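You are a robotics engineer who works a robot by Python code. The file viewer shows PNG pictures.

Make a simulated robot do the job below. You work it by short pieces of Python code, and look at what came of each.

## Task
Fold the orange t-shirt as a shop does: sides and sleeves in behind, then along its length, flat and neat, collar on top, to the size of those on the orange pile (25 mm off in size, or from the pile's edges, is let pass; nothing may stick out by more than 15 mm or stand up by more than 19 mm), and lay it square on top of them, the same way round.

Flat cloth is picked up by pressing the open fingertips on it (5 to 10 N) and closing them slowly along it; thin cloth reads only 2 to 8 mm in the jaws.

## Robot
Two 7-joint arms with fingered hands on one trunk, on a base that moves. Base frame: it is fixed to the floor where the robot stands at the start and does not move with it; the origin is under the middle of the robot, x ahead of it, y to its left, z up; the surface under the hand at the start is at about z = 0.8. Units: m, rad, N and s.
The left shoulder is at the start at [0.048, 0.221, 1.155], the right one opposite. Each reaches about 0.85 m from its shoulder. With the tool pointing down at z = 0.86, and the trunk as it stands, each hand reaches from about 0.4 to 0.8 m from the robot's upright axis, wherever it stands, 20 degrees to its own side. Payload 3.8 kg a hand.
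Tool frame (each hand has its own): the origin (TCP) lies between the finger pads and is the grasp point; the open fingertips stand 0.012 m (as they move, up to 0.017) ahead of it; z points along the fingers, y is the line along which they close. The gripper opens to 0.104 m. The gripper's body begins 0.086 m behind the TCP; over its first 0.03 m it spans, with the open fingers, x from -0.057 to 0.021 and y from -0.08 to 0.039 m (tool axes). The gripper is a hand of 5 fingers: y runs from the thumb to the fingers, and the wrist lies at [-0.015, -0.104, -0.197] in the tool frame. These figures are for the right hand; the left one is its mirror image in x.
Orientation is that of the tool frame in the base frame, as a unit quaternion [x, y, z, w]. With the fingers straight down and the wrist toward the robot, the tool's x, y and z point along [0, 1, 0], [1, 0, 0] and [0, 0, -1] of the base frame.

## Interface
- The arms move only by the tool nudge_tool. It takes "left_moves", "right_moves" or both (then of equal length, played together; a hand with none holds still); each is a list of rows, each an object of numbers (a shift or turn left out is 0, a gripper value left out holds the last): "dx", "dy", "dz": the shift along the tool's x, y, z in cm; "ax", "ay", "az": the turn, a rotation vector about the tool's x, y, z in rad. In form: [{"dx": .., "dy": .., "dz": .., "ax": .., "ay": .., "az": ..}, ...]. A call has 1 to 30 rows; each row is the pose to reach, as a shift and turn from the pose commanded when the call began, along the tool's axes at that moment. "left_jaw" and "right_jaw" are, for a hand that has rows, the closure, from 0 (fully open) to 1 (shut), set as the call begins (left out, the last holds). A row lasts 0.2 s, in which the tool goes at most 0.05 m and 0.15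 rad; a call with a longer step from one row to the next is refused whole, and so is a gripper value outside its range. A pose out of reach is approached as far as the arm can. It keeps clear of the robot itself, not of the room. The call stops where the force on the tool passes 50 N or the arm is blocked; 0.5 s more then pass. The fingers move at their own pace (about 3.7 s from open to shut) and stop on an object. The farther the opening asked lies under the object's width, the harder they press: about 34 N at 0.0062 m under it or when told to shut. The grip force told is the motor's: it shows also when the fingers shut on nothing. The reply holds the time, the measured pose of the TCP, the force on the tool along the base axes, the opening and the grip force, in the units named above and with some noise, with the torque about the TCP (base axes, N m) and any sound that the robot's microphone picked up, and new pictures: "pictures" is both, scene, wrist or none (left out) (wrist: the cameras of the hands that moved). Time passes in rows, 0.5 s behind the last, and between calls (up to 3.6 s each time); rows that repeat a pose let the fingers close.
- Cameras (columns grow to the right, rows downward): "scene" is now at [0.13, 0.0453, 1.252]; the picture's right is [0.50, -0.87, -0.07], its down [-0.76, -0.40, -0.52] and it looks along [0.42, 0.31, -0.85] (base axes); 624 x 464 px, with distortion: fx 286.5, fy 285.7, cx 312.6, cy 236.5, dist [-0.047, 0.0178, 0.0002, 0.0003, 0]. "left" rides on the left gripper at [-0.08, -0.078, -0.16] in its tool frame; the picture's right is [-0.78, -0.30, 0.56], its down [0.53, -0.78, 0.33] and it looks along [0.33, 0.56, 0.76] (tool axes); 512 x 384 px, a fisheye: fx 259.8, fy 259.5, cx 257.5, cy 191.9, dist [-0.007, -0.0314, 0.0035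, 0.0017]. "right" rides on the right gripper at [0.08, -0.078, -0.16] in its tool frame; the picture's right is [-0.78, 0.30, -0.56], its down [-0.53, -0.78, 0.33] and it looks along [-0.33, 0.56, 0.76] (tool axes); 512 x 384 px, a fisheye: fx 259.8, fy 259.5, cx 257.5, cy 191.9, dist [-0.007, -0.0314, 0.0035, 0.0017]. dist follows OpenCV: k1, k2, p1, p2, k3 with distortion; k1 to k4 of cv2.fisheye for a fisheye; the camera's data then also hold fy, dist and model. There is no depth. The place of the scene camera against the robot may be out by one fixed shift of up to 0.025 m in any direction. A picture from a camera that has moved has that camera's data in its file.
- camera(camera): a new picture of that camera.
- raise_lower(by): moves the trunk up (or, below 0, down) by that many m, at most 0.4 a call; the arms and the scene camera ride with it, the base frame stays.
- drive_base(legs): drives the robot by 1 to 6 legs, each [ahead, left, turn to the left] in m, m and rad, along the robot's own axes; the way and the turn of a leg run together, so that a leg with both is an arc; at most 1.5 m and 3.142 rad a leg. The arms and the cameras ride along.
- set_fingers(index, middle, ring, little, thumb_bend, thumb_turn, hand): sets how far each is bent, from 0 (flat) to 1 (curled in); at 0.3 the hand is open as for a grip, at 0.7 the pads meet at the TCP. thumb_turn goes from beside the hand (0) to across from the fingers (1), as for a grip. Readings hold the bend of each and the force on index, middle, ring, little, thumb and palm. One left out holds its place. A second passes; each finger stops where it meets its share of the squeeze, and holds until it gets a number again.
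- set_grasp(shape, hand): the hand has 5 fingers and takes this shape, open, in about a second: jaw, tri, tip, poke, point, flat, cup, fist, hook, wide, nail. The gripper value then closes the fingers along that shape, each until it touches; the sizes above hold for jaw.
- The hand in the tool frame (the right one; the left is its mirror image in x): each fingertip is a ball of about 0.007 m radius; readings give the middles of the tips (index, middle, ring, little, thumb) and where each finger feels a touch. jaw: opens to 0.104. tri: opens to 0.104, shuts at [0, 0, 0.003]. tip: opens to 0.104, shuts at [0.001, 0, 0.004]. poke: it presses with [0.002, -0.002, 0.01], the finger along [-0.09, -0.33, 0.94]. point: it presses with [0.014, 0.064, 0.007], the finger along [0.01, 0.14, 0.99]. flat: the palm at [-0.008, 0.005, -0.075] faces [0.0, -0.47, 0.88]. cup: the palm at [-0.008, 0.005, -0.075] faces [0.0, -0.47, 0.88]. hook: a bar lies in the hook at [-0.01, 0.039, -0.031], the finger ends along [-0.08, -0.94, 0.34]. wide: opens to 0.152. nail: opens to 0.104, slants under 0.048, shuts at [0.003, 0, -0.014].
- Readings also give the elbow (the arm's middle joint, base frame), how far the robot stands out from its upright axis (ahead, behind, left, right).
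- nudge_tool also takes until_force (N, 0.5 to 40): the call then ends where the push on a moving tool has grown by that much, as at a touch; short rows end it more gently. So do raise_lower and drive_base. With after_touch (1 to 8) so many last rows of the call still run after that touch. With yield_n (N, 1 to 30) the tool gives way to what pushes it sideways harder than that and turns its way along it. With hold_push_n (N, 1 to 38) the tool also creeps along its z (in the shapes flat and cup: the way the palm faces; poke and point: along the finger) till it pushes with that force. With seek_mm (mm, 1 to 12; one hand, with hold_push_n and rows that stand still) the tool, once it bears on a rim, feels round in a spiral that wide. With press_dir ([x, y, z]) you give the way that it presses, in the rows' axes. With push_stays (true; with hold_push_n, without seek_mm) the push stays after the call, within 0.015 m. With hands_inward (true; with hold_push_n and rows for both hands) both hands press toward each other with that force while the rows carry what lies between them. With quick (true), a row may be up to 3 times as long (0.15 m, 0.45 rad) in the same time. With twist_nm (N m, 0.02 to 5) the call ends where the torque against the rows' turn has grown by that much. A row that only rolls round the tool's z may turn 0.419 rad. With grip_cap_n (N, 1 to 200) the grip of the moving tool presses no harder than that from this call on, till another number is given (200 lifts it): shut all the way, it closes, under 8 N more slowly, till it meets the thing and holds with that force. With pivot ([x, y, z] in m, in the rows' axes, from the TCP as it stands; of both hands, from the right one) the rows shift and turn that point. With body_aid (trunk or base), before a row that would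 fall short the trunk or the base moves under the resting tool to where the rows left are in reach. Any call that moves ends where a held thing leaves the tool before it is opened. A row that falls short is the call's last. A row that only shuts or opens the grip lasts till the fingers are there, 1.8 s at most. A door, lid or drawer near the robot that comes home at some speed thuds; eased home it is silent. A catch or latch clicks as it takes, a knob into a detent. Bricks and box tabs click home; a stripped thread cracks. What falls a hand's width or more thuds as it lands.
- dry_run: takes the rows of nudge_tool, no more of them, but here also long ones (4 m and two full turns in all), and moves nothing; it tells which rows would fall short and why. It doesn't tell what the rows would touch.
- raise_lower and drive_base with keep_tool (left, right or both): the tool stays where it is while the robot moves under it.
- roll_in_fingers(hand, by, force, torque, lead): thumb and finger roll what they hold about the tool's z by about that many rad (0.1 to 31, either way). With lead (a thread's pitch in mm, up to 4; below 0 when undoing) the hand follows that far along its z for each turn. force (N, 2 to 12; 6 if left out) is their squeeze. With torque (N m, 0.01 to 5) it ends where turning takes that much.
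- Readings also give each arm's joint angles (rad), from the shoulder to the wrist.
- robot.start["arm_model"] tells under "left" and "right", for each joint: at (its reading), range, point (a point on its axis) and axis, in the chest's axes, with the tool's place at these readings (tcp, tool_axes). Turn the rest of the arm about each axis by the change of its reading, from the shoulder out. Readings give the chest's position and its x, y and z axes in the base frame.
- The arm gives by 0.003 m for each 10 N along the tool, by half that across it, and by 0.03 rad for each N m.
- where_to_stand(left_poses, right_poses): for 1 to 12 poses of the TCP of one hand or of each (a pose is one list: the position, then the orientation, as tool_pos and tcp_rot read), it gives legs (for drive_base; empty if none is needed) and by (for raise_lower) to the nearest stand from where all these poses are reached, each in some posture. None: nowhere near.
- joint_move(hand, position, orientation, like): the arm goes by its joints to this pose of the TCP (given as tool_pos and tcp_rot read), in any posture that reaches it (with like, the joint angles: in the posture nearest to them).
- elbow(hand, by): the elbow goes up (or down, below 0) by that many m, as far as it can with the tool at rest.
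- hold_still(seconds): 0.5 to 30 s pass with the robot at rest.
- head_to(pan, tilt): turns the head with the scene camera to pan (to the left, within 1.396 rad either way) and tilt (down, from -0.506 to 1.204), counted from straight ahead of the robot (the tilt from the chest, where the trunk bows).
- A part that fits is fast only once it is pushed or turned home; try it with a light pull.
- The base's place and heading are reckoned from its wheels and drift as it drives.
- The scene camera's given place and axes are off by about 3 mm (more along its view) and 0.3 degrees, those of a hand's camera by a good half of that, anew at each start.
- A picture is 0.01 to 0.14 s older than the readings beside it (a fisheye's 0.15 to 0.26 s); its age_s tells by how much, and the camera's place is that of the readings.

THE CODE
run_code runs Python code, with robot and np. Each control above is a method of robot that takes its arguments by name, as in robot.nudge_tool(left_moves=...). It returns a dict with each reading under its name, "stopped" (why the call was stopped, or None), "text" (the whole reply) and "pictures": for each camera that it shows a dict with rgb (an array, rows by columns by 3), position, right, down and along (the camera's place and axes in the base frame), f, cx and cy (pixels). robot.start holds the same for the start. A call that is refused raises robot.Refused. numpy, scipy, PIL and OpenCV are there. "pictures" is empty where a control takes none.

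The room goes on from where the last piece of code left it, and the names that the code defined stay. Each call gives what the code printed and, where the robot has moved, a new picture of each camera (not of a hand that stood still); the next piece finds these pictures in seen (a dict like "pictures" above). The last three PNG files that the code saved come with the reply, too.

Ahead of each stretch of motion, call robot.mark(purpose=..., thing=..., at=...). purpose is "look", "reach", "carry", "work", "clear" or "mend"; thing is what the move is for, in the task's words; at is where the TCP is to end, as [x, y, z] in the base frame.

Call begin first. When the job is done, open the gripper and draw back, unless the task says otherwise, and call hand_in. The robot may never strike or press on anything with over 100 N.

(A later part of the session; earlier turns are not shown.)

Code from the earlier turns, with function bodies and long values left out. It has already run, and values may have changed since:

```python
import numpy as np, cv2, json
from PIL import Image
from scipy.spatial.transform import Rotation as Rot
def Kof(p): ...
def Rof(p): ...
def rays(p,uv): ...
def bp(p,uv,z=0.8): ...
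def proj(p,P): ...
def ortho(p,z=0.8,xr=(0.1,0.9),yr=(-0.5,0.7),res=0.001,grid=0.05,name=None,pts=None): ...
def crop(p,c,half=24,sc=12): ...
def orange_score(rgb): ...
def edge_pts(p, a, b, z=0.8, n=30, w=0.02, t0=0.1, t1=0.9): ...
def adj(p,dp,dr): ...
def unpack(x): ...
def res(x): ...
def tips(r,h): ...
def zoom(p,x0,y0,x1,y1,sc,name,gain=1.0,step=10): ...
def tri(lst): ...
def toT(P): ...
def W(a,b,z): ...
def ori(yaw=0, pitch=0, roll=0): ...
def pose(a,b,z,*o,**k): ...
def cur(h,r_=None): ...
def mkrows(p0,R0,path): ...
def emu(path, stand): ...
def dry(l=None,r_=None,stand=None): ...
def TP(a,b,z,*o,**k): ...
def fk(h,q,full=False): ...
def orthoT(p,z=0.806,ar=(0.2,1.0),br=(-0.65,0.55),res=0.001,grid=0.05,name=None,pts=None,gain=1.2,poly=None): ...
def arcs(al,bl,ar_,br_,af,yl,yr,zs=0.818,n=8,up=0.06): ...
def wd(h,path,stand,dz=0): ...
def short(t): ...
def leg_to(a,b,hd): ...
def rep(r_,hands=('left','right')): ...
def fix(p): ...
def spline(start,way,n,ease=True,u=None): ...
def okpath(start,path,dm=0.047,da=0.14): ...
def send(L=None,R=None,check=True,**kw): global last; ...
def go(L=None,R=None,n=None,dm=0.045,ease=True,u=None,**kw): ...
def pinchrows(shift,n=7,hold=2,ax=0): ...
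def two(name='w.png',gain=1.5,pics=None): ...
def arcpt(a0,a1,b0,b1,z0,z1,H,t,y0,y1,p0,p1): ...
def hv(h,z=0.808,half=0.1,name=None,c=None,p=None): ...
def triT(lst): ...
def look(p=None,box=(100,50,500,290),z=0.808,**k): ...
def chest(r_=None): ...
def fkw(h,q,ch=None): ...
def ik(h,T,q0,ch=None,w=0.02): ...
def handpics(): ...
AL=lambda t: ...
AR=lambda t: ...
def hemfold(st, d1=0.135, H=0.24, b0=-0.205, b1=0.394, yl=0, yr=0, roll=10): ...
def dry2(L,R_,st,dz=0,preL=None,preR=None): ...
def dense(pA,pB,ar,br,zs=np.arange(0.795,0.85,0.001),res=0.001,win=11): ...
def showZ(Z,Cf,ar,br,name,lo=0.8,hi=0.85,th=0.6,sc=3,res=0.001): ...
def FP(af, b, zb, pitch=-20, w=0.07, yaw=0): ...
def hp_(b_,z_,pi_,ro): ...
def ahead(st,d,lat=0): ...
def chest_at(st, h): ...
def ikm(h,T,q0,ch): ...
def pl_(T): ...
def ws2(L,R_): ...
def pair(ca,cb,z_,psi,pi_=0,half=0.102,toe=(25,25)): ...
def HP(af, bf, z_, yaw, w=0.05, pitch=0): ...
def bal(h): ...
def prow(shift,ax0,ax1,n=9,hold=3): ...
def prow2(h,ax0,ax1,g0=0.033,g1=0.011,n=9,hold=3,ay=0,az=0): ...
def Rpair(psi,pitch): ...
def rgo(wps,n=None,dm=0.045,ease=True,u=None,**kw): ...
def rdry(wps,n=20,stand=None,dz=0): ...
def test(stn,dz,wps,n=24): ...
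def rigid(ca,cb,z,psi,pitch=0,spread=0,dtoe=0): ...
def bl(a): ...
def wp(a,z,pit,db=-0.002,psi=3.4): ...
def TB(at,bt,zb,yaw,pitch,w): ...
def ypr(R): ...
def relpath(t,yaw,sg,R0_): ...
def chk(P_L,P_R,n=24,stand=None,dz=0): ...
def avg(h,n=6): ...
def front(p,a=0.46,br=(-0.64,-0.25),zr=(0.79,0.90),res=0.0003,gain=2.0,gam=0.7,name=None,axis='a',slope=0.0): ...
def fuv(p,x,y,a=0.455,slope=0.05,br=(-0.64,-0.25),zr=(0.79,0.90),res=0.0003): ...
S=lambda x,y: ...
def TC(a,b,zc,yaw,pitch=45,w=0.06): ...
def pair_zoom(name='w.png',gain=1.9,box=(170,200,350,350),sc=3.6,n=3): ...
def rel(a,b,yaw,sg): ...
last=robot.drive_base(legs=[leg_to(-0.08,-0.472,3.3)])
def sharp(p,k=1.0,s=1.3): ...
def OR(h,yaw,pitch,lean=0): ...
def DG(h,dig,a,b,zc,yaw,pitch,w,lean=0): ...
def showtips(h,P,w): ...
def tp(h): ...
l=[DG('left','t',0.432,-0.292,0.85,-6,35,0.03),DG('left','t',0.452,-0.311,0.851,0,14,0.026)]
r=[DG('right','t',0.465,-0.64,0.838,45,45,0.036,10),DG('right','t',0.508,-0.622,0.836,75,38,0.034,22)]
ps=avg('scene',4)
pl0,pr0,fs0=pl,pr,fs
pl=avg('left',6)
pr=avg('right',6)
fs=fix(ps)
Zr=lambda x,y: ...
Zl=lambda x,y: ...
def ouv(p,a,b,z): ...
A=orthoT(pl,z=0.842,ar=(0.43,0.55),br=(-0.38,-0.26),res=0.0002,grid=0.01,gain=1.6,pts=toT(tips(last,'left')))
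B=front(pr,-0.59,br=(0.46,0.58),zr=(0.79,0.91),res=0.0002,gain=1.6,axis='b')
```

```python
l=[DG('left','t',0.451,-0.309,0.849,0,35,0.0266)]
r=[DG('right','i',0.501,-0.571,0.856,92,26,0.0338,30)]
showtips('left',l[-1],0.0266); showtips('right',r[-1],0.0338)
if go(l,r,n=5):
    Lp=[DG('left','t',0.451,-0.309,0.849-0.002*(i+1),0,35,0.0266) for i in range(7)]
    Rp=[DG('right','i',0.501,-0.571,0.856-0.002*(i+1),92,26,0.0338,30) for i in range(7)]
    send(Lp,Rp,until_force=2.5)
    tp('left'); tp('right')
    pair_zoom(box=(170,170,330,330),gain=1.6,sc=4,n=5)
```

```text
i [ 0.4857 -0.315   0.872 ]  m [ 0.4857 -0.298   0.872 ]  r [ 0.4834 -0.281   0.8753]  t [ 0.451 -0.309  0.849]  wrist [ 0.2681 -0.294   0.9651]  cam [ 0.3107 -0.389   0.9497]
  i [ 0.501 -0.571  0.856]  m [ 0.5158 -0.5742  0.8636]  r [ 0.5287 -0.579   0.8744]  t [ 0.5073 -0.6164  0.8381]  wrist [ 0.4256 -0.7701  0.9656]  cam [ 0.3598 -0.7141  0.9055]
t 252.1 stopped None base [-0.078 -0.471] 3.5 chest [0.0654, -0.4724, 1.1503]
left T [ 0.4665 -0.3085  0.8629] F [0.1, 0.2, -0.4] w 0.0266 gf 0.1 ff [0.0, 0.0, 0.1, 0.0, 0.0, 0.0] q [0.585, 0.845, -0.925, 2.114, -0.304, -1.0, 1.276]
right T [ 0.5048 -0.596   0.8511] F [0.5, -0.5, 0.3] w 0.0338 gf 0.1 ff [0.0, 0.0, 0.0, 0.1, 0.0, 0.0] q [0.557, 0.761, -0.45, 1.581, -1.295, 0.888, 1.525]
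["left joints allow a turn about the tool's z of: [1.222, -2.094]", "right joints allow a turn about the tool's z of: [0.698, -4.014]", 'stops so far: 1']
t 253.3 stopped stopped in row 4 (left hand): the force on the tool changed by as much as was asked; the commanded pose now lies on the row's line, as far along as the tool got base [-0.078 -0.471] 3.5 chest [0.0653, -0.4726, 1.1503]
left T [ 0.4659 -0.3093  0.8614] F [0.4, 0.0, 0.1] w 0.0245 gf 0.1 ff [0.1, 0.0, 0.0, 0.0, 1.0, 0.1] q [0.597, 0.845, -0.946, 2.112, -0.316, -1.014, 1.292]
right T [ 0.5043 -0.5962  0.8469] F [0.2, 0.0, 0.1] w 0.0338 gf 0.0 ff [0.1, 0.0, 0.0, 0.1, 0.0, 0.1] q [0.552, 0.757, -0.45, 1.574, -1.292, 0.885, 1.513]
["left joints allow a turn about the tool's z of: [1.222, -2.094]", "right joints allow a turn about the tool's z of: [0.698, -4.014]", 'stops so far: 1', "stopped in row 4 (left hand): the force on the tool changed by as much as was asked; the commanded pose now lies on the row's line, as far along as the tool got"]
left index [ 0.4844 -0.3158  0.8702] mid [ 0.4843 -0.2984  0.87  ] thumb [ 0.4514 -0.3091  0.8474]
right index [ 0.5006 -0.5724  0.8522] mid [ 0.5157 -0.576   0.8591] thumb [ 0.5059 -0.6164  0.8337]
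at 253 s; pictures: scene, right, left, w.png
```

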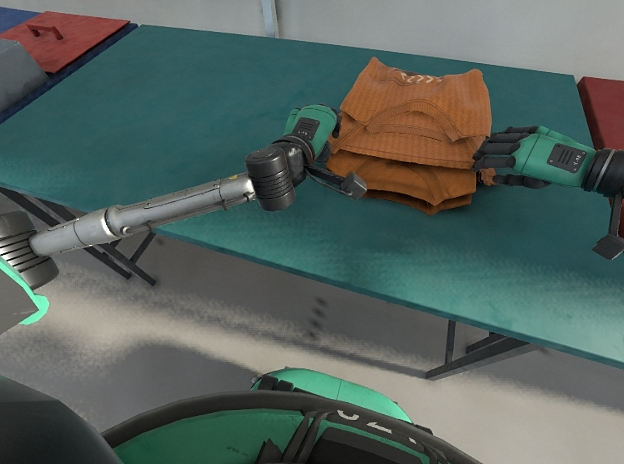

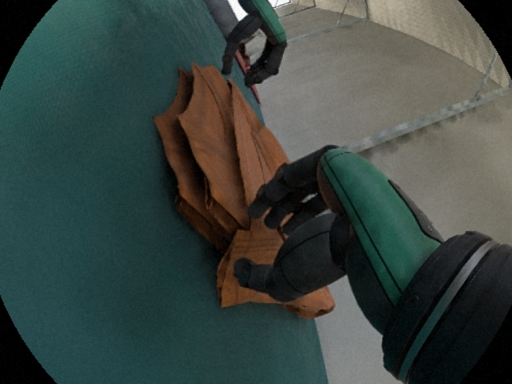

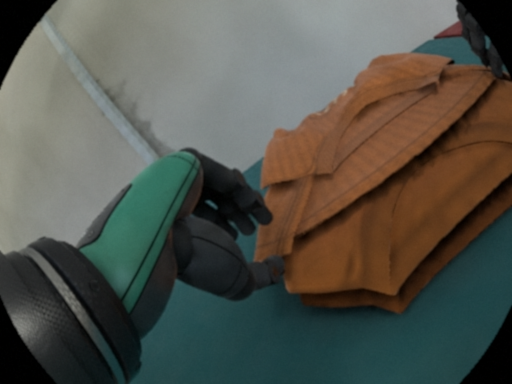

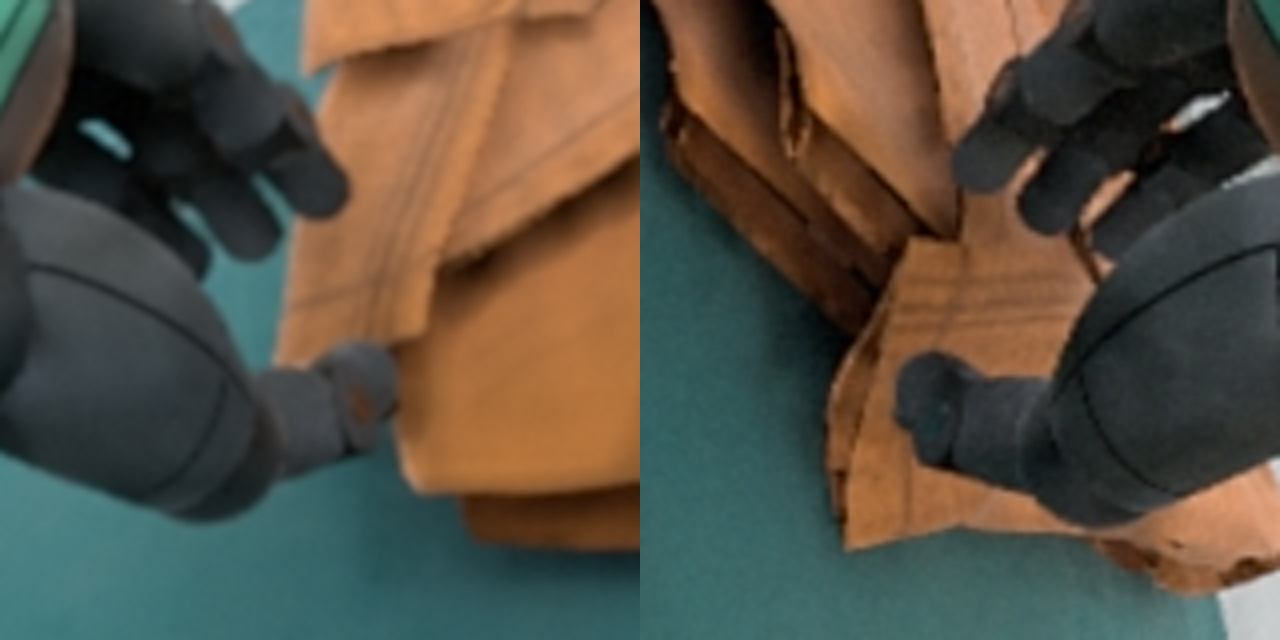

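```python
l=[DG('left','t',0.450,-0.311,0.8478,0,12,0.021)]
r=[DG('right','i',0.518,-0.560,0.860,92,20,0.0338,20),DG('right','i',0.532,-0.557,0.8512,92,15,0.0338,12)]
showtips('left',l[-1],0.021); showtips('right',r[-1],0.0338)
if go(l,r,n=7,left_jaw=0.8):
    tp('left'); tp('right')
    pair_zoom(box=(170,170,330,330),gain=1.6,sc=4,n=5)
    ps=avg('scene',4); zoom(ps,300,60,540,220,5,'z1.png',1.6,20)
```

```text
i [ 0.4854 -0.317   0.8543]  m [ 0.4854 -0.3     0.8543]  r [ 0.4846 -0.283   0.8582]  t [ 0.45   -0.311   0.8478]  wrist [ 0.3243 -0.296   1.0255]  cam [ 0.3574 -0.391   0.9948]
  i [ 0.532  -0.557   0.8512]  m [ 0.5487 -0.5573  0.8546]  r [ 0.5645 -0.5587  0.8618]  t [ 0.5393 -0.6045  0.8407]  wrist [ 0.5169 -0.7337  1.0121]  cam [ 0.4303 -0.6971  0.9648]
t 255.2 stopped None base [-0.078 -0.471] 3.5 chest [0.0654, -0.4725, 1.1503]
left T [ 0.4673 -0.3111  0.8547] F [0.2, 0.5, 0.6] w 0.0194 gf 0.1 ff [0.1, 0.0, 0.0, 0.0, 1.1, 0.0] q [0.812, 0.77, -0.909, 2.007, 0.319, -1.232, 0.963]
right T [ 0.5378 -0.5812  0.8509] F [0.7, -0.1, 0.2] w 0.0338 gf 0.1 ff [0.1, 0.1, 0.1, 0.0, 0.1, 0.1] q [0.99, 0.599, -0.698, 1.201, -1.436, 1.227, 1.742]
["left joints allow a turn about the tool's z of: [3.665, -1.571]", "right joints allow a turn about the tool's z of: [0.873, -6.283]", 'stops so far: 1']
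left index [ 0.4848 -0.3165  0.855 ] mid [ 0.4848 -0.2999  0.8543] thumb [ 0.4498 -0.312   0.8475]
right index [ 0.5325 -0.5572  0.8526] mid [ 0.5491 -0.5581  0.8554] thumb [ 0.5386 -0.6036  0.8417]
at 255 s; pictures: scene, right, left, w.png, z1.png
```

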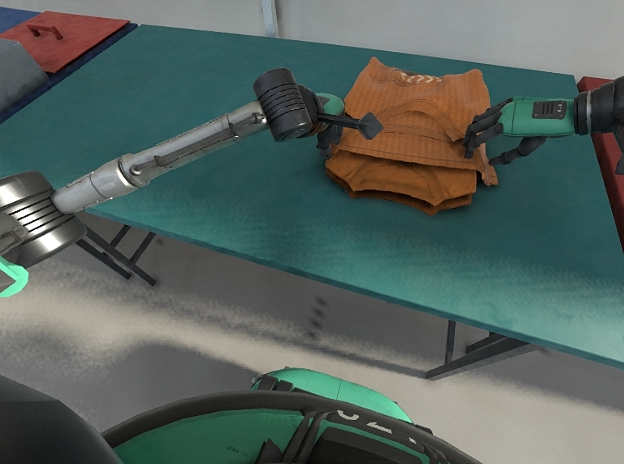

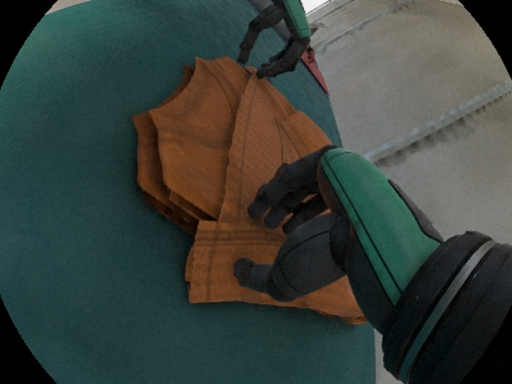

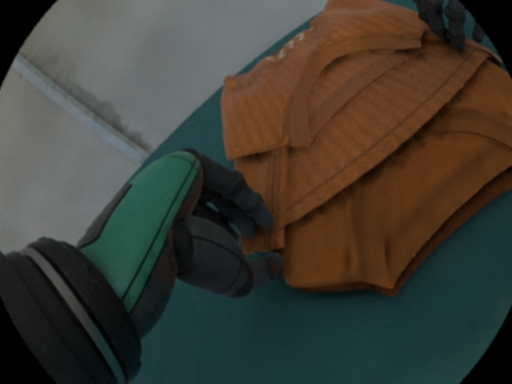

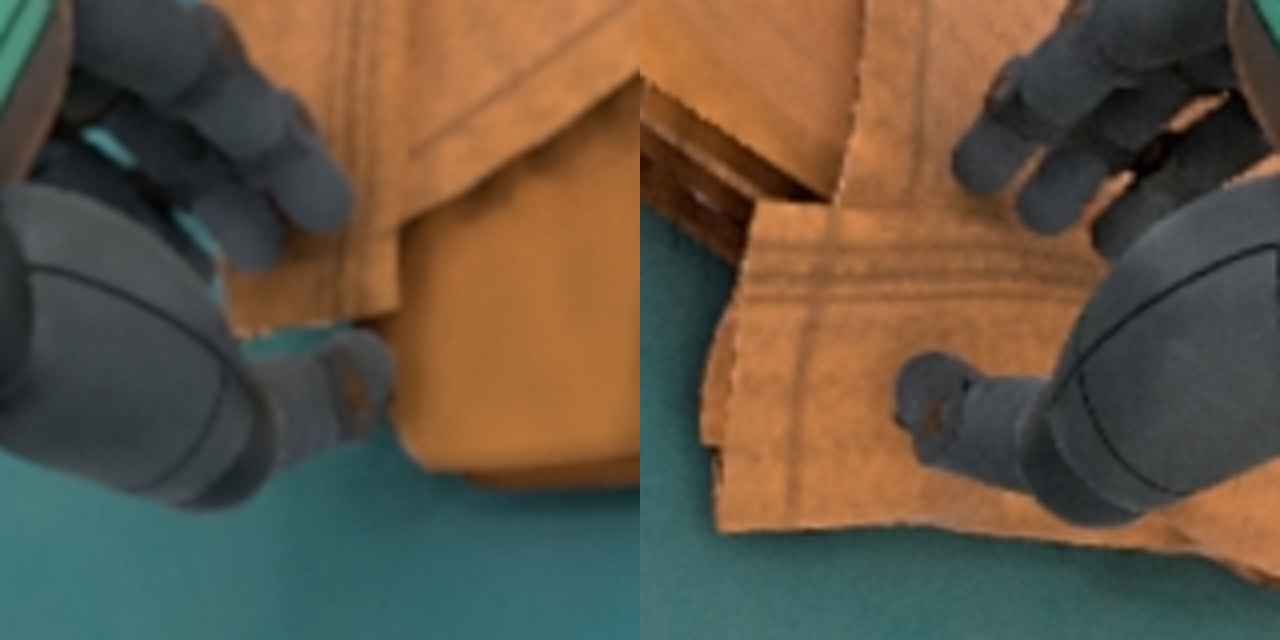

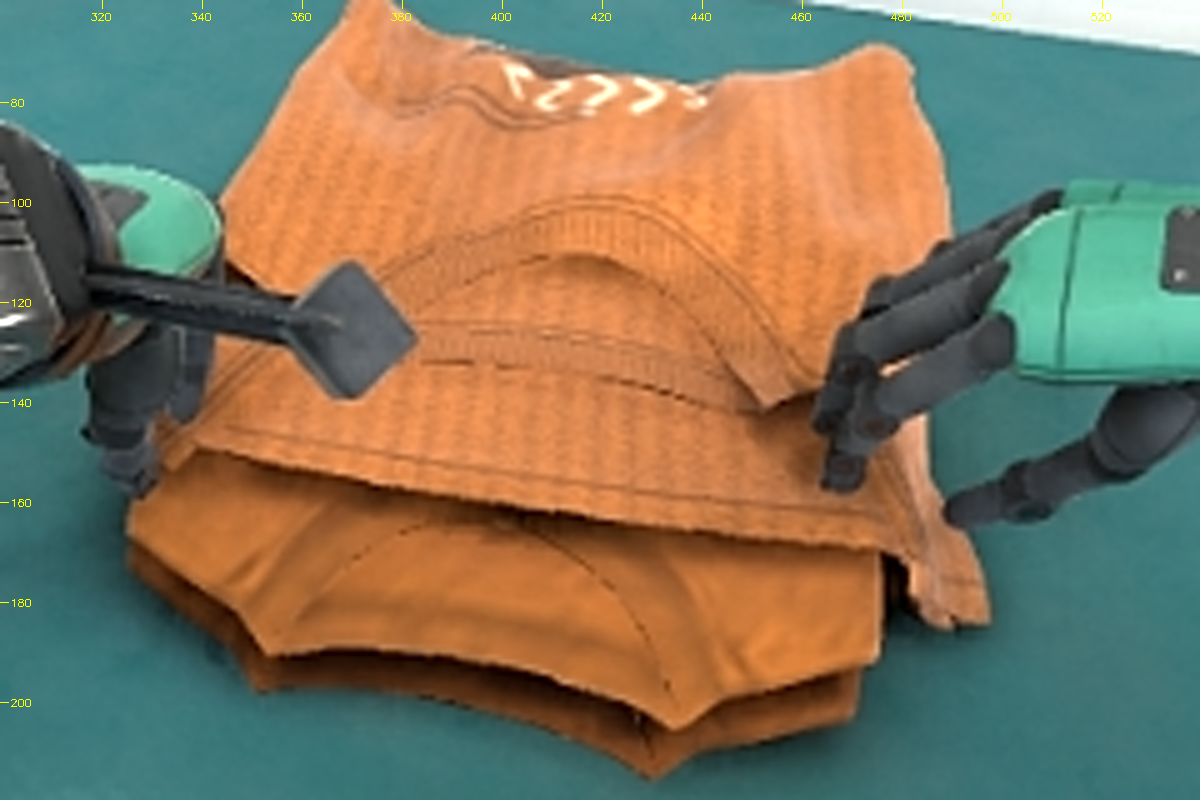

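```python
robot.mark(purpose='work',thing='orange t-shirt: pinch the side flaps at the hem',at=list(map(float,W(0.477,-0.311,0.854))))
Lp=[];Rp=[]
for i in range(9):
    w=max(0.001,0.0195-0.0056*(i+1.5)); gap=w+0.015
    Lp.append(DG('left','i',0.485,-0.317,0.8535,0,np.degrees(np.arcsin(0.0067/gap)),w))
    w=max(0.001,0.0338-0.0056*(i+1.2)); gap=w+0.015
    dz=0.0105 if gap>0.026 else 0.0105-0.004*(0.026-gap)/0.010
    Rp.append(DG('right','t',0.538,-0.603,0.8382,92,np.degrees(np.arcsin((dz+0.0022)/gap)),w,12))
showtips('right',Rp[0],0.027); showtips('right',Rp[3],0.0103); showtips('right',Rp[-1],0.001)
if send(Lp,Rp,left_jaw=1,right_jaw=1,grip_cap_n=24):
    tp('left'); tp('right')
    pair_zoom(box=(170,170,330,330),gain=1.6,sc=4,n=5)
    ps=avg('scene',4); zoom(ps,300,60,540,220,5,'z1.png',1.6,20)
```

```text
i [ 0.5309 -0.5625  0.8488]  m [ 0.5476 -0.563   0.8521]  r [ 0.5634 -0.5647  0.8592]  t [ 0.538  -0.603   0.8382]  wrist [ 0.516  -0.7429  1.0026]  cam [ 0.4293 -0.7043  0.9572]
  i [ 0.5315 -0.5801  0.8487]  m [ 0.5482 -0.5812  0.8518]  r [ 0.5641 -0.5843  0.8582]  t [ 0.538  -0.603   0.8382]  wrist [ 0.5173 -0.781   0.9665]  cam [ 0.4304 -0.7339  0.9305]
  i [ 0.5318 -0.5886  0.845 ]  m [ 0.5485 -0.5899  0.848 ]  r [ 0.5644 -0.5934  0.8542]  t [ 0.538  -0.603   0.8382]  wrist [ 0.5177 -0.7925  0.9528]  cam [ 0.4307 -0.7432  0.92  ]
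t 257.5 stopped None base [-0.078 -0.471] 3.5 chest [0.0654, -0.4725, 1.1503]
left T [ 0.476  -0.3111  0.8528] F [0.1, 0.0, -0.6] w 0.0 gf 24.3 ff [0.0, 0.0, 0.0, 0.0, 0.0, 0.1] q [0.7, 0.796, -0.925, 2.047, 0.002, -1.084, 1.105]
right T [ 0.5378 -0.5975  0.8445] F [0.7, -0.1, 0.3] w 0.0 gf 24.0 ff [0.1, 0.0, 0.0, 0.0, 0.1, 0.1] q [0.895, 0.557, -0.538, 1.007, -1.173, 1.297, 1.484]
["left joints allow a turn about the tool's z of: [4.189, -1.92]", "right joints allow a turn about the tool's z of: [0.873, -0.873]", 'stops so far: 1']
left index [ 0.4776 -0.318   0.85  ] mid [ 0.4778 -0.2996  0.8493] thumb [ 0.4803 -0.3094  0.8538]
right index [ 0.5316 -0.5922  0.8417] mid [ 0.5499 -0.5958  0.8441] thumb [ 0.5396 -0.6017  0.8383]
at 258 s; pictures: scene, right, left, w.png, z1.png
```

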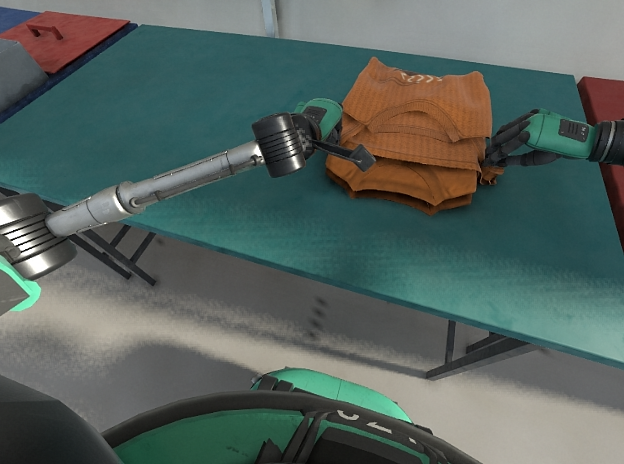

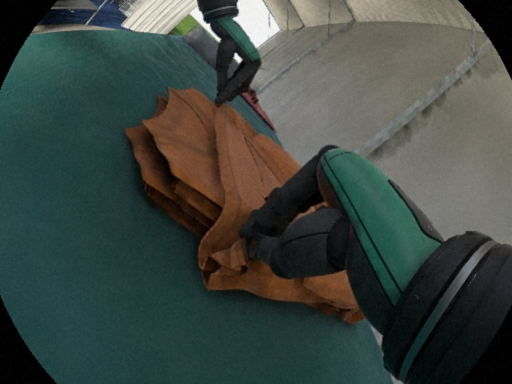

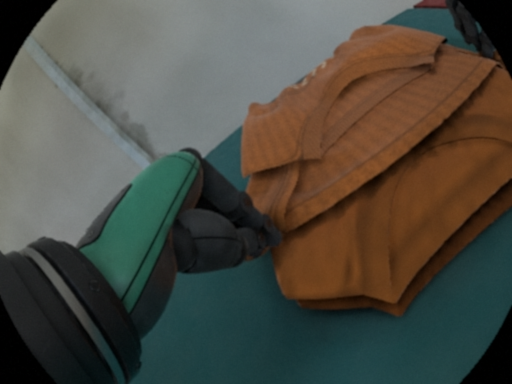

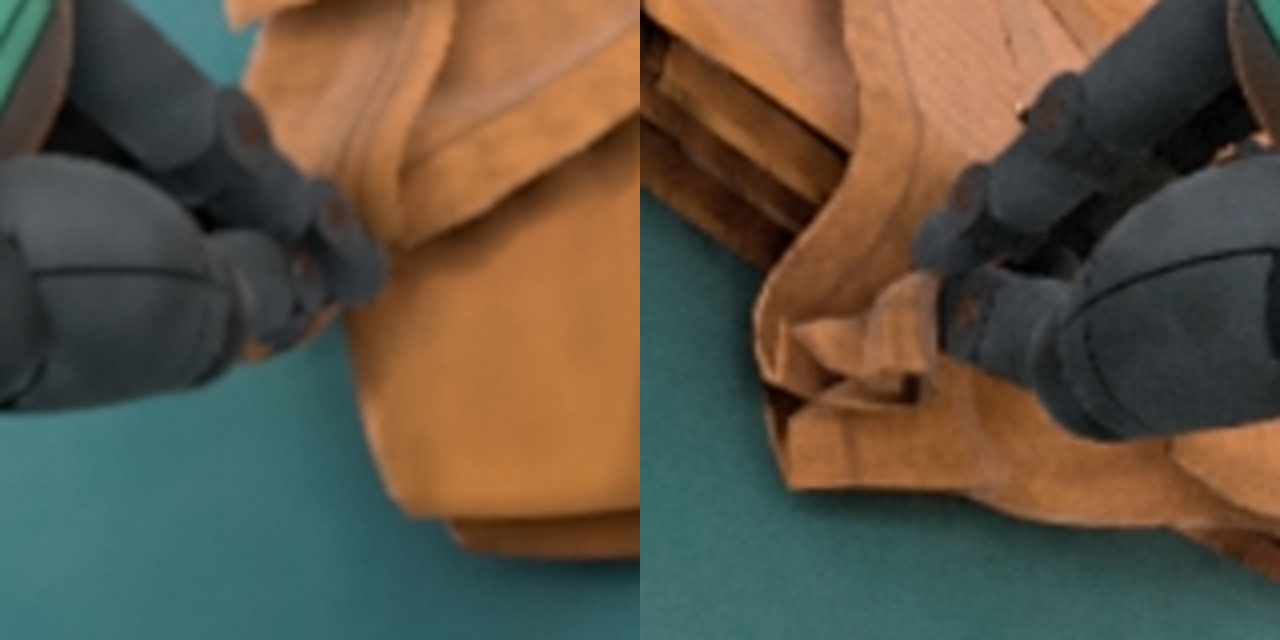

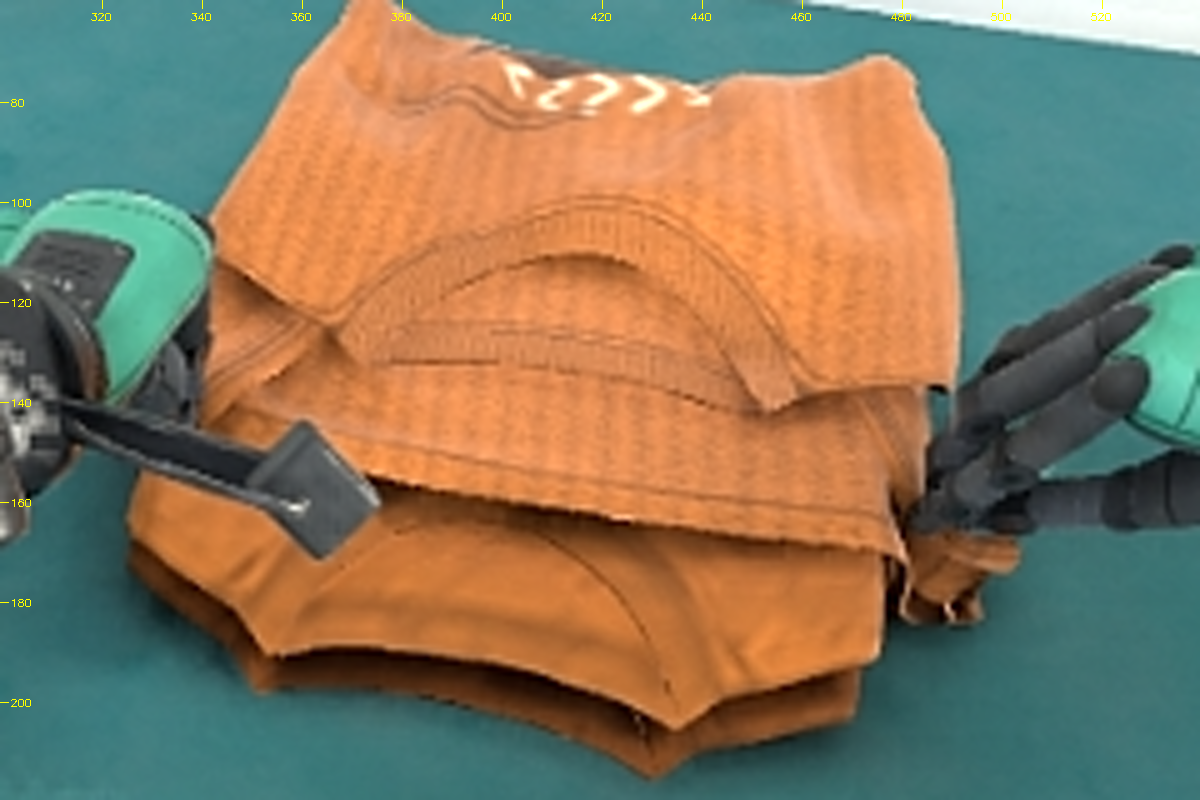

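```python
print(last['left_fingertips'],last['right_fingertips'])
Lc=cur('left'); Rc=cur('right')
go([(Lc[0]+W(0,-0.004,0.022),Lc[1])],[(Rc[0]+W(0,0.008,0.028),Rc[1])],n=4)
pair_zoom(box=(170,170,350,350),gain=1.6,sc=3.6,n=5)
ps=avg('scene',4); zoom(ps,300,60,540,220,5,'z1.png',1.6,20)
```

```text
[[-0.0069, 0.0003, 0.0032], [0.0115, 0.0002, 0.004], [0.0264, 0.0001, -0.0008], [0.042, 0.0008, -0.0124], [0.0017, 0.0043, 0.0009]] [[0.007, 0.0032, 0.004], [-0.0117, 0.0009, 0.0035], [-0.0288, 0.0003, 0.0002], [-0.0425, 0.0026, -0.0127], [-0.001, -0.0069, 0.0032]]
t 259.3 stopped None base [-0.078 -0.471] 3.5 chest [0.0654, -0.4725, 1.1503]
left T [ 0.4762 -0.3149  0.8751] F [0.5, 0.4, -1.0] w 0.0 gf 6.8 ff [0.0, 0.1, 0.1, 0.0, 0.1, 0.1] q [0.731, 0.789, -0.906, 2.08, 0.047, -1.134, 1.073]
right T [ 0.5376 -0.5896  0.873 ] F [0.5, -0.4, 0.0] w 0.0 gf 23.9 ff [0.0, 0.0, 0.0, 0.1, 0.0, 0.0] q [0.911, 0.579, -0.541, 1.089, -1.176, 1.281, 1.566]
["left joints allow a turn about the tool's z of: [4.189, -1.92]", "right joints allow a turn about the tool's z of: [0.873, -5.061]", 'stops so far: 1']
at 260 s; pictures: scene, right, left, w.png, z1.png
```

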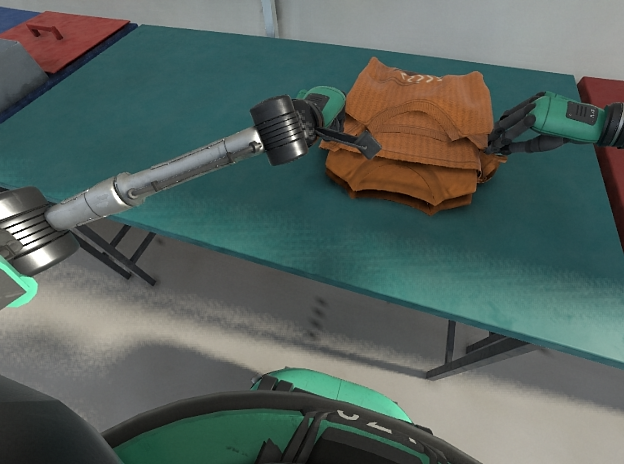

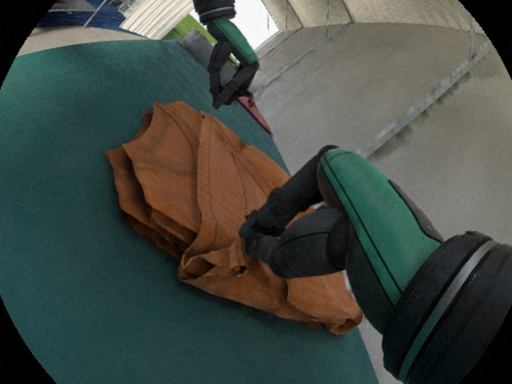

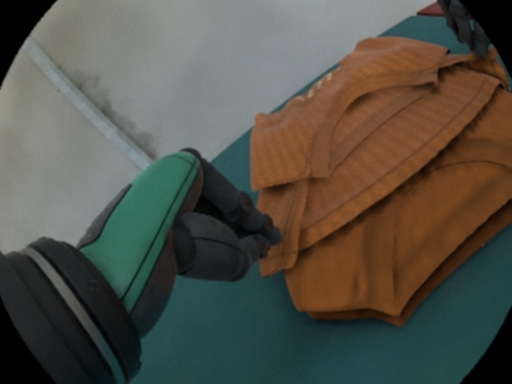

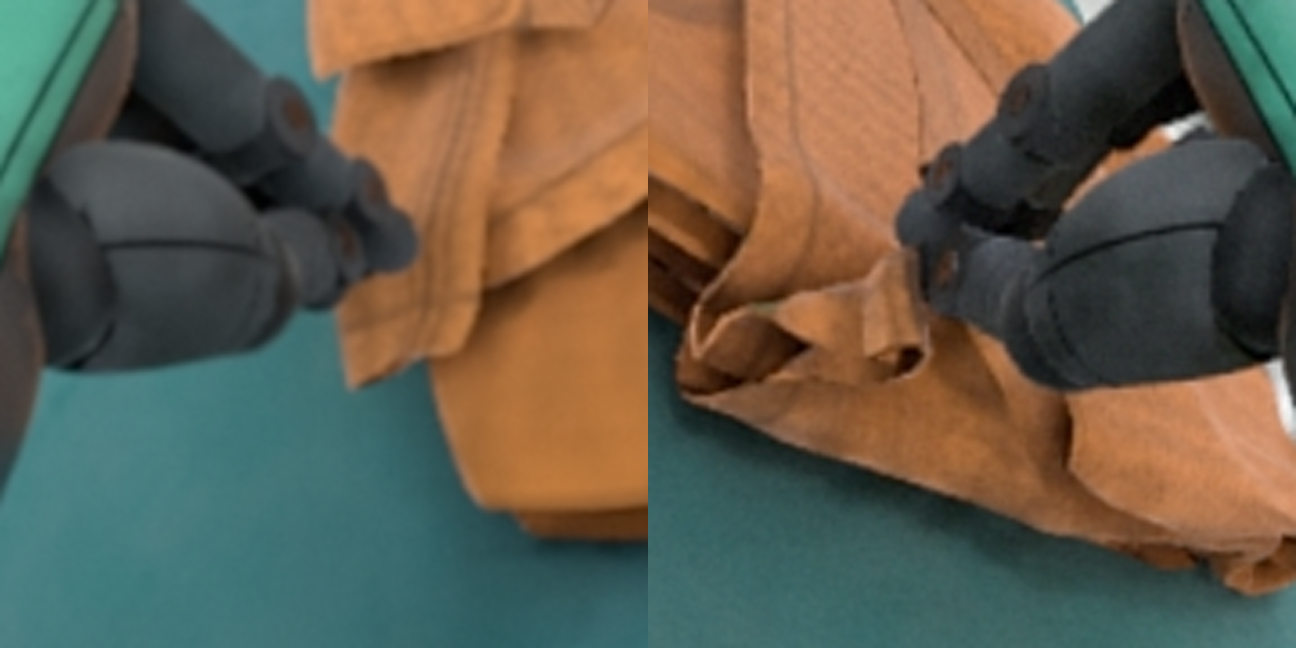

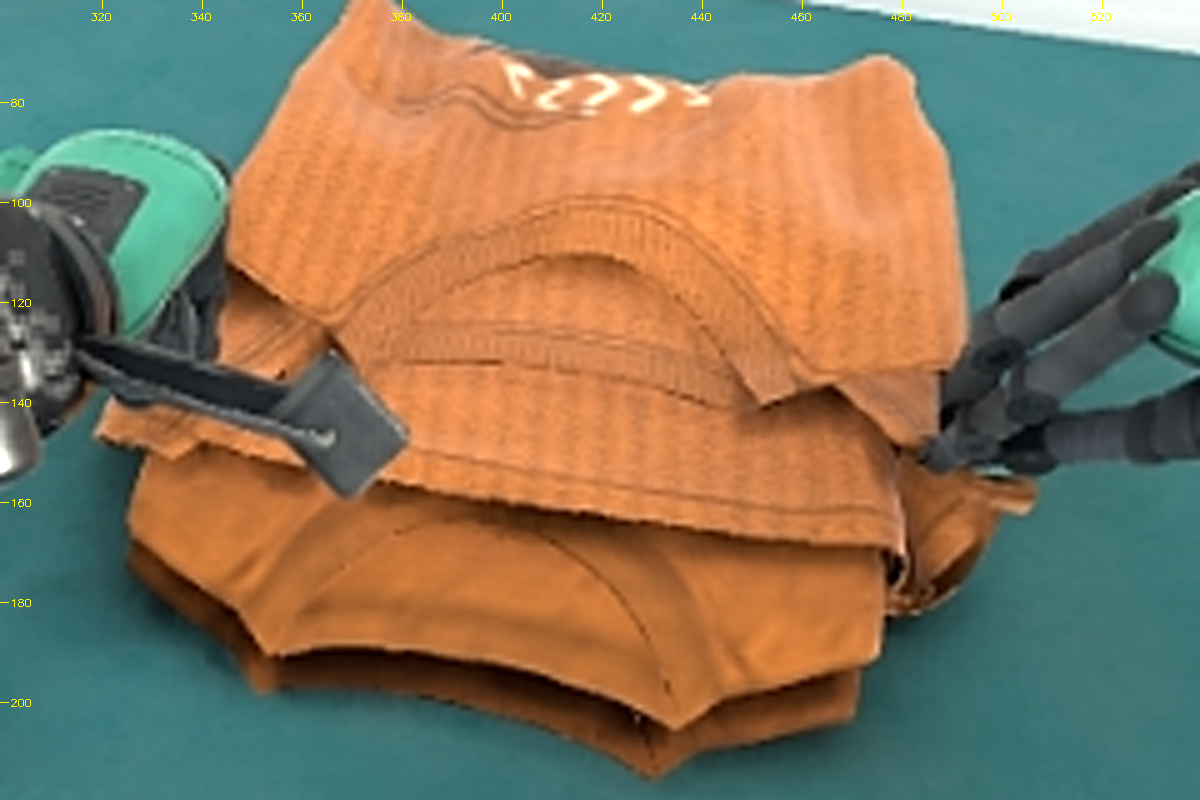

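```python
robot.mark(purpose='mend',thing='orange t-shirt: draw the side flaps in at the hem',at=list(map(float,W(0.535,-0.515,0.868))))
l=[DG('left','t',0.478,-0.298,0.885,-40,20,0.015,5),DG('left','t',0.503,-0.297,0.866,-88,8,0.036,10)]
r=[(W(0.535,-0.560,0.880),OR('right',90,22,12)),(W(0.533,-0.522,0.872),OR('right',88,18,12))]
showtips('left',l[-1],0.036)
if go(l,r,n=14,left_jaw=0.655):
    tp('left'); tp('right')
    pair_zoom(box=(150,150,350,370),gain=1.6,sc=3.2,n=5)
    ps=avg('scene',4); zoom(ps,300,60,540,220,5,'z1.png',1.6,20)
    orthoT(fix(ps),z=0.848,ar=(0.42,0.66),br=(-0.66,-0.24),res=0.0004,grid=0.02,name='o2.png',gain=1.6)
```

```text
i [ 0.499  -0.348   0.8711]  m [ 0.5158 -0.347   0.874 ]  r [ 0.5318 -0.3454  0.8808]  t [ 0.503 -0.297  0.866]  wrist [ 0.4794 -0.1923  1.0527]  cam [ 0.3934 -0.2284  1.0039]
t 263.1 stopped None base [-0.078 -0.471] 3.5 chest [0.0659, -0.4724, 1.1498]
left T [ 0.5033 -0.3226  0.8729] F [0.1, 0.4, -0.3] w 0.0358 gf 0.0 ff [0.0, 0.0, 0.0, 0.1, 0.0, 0.0] q [1.236, 0.689, -1.084, 1.311, 1.836, -1.145, -1.26]
right T [ 0.5336 -0.5219  0.8718] F [0.8, -0.4, 0.2] w 0.0 gf 24.2 ff [0.1, 0.0, 0.0, 0.0, 0.0, 0.0] q [0.995, 0.565, -0.745, 1.318, -1.48, 1.098, 1.936]
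["left joints allow a turn about the tool's z of: [1.92, -3.84]", "right joints allow a turn about the tool's z of: [0.698, -6.283]", 'stops so far: 1']
left index [ 0.4991 -0.348   0.8707] mid [ 0.5157 -0.3474  0.8743] thumb [ 0.5032 -0.2972  0.8659]
right index [ 0.5279 -0.5161  0.866 ] mid [ 0.5427 -0.5226  0.8701] thumb [ 0.5344 -0.5244  0.869 ]
at 263 s; pictures: scene, right, left, w.png, z1.png, o2.png
```

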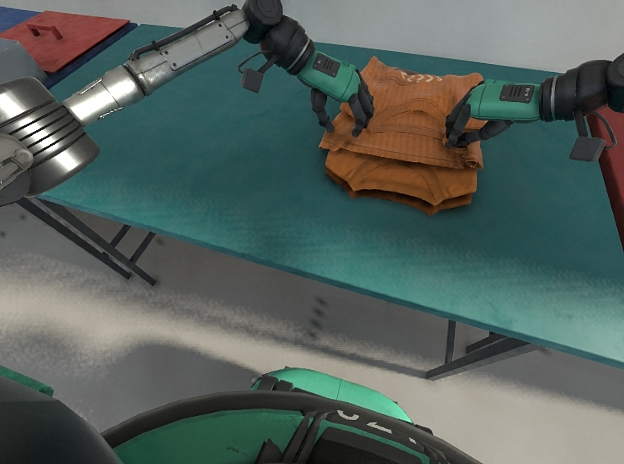

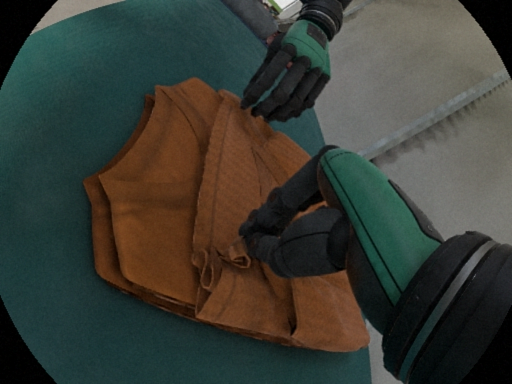

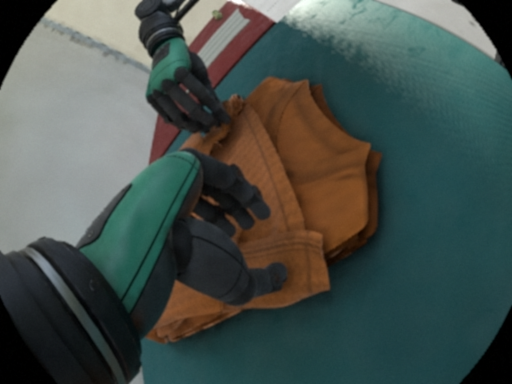

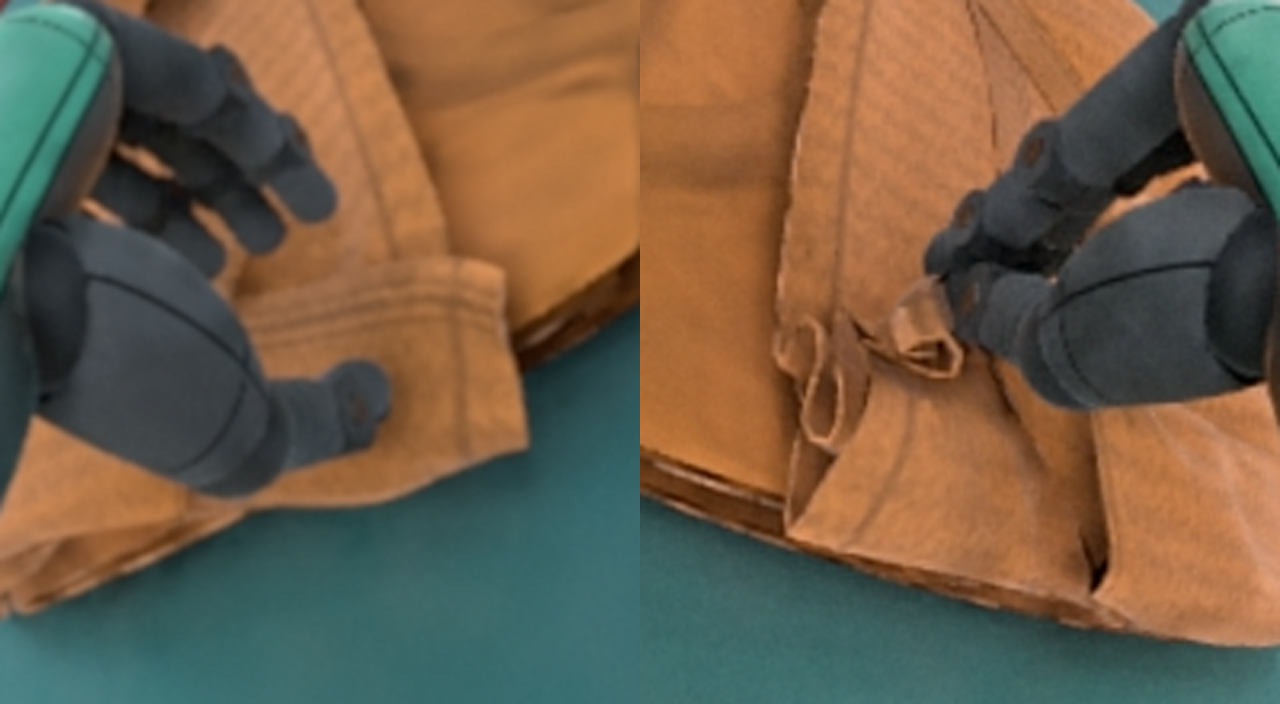

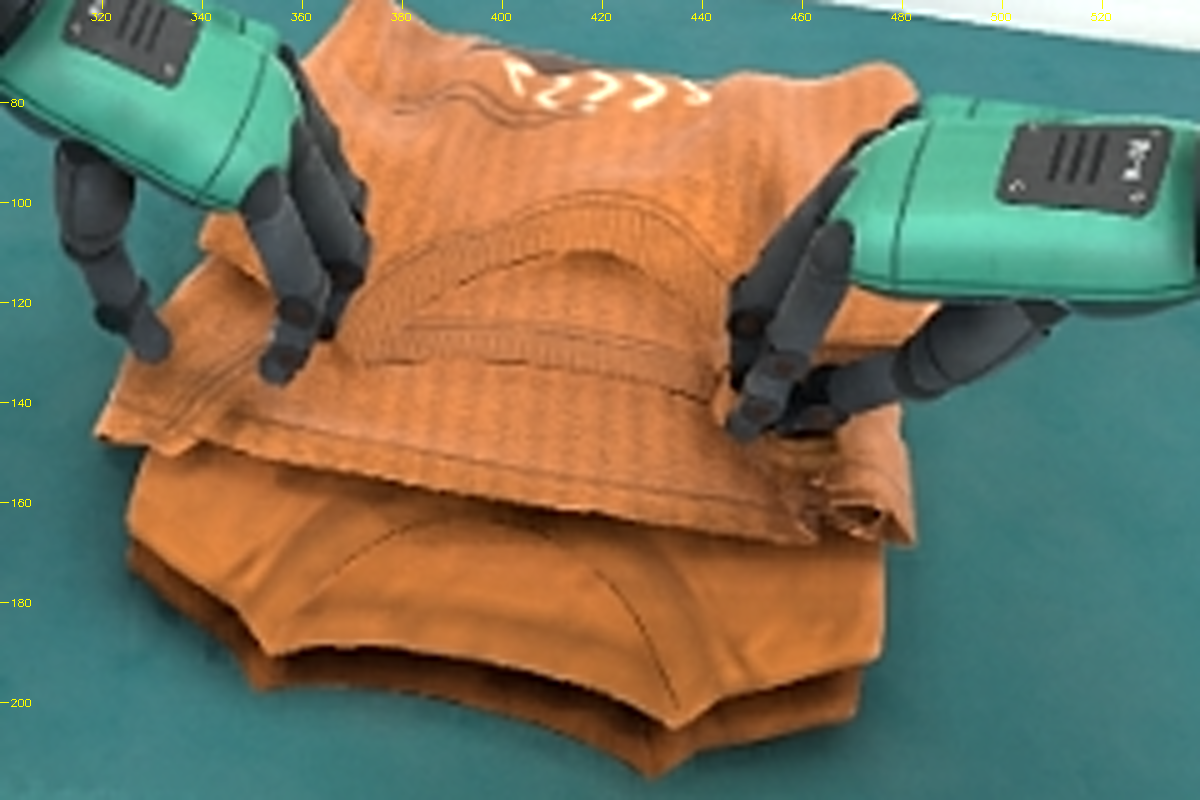

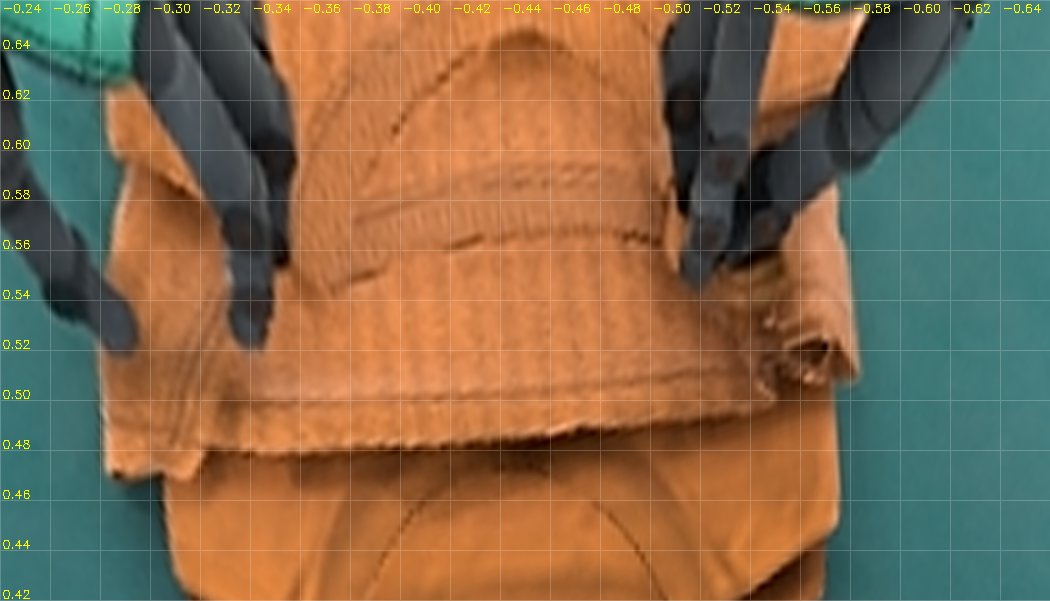

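```python
l=[DG('left','t',0.503,-0.299,0.8492,-88,3,0.036,10)]
r=[(W(0.530,-0.510,0.867),OR('right',88,15,12))]
showtips('left',l[-1],0.036)
if go(l,r,n=5):
    tp('left')
    Lp=[]
    for i in range(10):
        w=max(0.001,0.0358-0.0056*(i+1.2))
        Lp.append(DG('left','t',0.503,-0.299,0.8488,-88,np.degrees(np.arcsin((0.0005+0.002)/(w+0.015))),w,10))
    send(Lp,None,left_jaw=1,grip_cap_n=24)
    tp('left'); print(last['left_fingertips'])
    pair_zoom(box=(150,150,350,370),gain=1.6,sc=3.2,n=5)
    ps=avg('scene',4); zoom(ps,300,60,540,220,5,'z1.png',1.6,20)
```

```text
i [ 0.499  -0.3502  0.8498]  m [ 0.5158 -0.3495  0.8528]  r [ 0.5318 -0.3485  0.8597]  t [ 0.503  -0.299   0.8492]  wrist [ 0.48   -0.2109  1.0444]  cam [ 0.3939 -0.2427  0.9929]
t 264.6 stopped None base [-0.078 -0.471] 3.5 chest [0.0654, -0.4726, 1.1505]
left T [ 0.5035 -0.323   0.8536] F [0.1, 0.7, 0.3] w 0.0358 gf 0.1 ff [0.0, 0.0, 0.0, 0.1, 0.0, 0.0] q [1.265, 0.667, -1.161, 1.302, 1.768, -1.127, -1.213]
right T [ 0.5293 -0.5109  0.8668] F [1.4, -0.4, 0.7] w 0.0 gf 24.1 ff [0.0, 0.0, 0.1, 0.0, 0.0, 0.0] q [1.009, 0.555, -0.787, 1.344, -1.543, 1.08, 1.998]
["left joints allow a turn about the tool's z of: [1.92, -3.84]", "right joints allow a turn about the tool's z of: [0.698, -6.283]", 'stops so far: 1']
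left index [ 0.4994 -0.3483  0.8501] mid [ 0.5161 -0.3477  0.8527] thumb [ 0.5032 -0.2971  0.8489]
t 266.9 stopped None base [-0.078 -0.471] 3.5 chest [0.0653, -0.4725, 1.1505]
left T [ 0.503  -0.3062  0.8536] F [1.2, 1.4, 2.6] w 0.0 gf 23.6 ff [0.0, 0.1, 0.0, 0.1, 0.1, 0.0] q [1.204, 0.709, -1.089, 1.281, 1.864, -1.124, -1.325]
["left joints allow a turn about the tool's z of: [1.745, -4.014]", 'stops so far: 1']
left index [ 0.4984 -0.3147  0.849 ] mid [ 0.5167 -0.3107  0.8516] thumb [ 0.5048 -0.2994  0.849 ]
[[-0.0058, 0.0075, 0.0048], [0.0128, 0.0046, 0.0051], [0.0282, 0.0015, 0.0011], [0.0427, 0.0024, -0.0117], [0.0014, -0.0074, 0.0039]]
at 268 s; pictures: scene, right, left, w.png, z1.png
```

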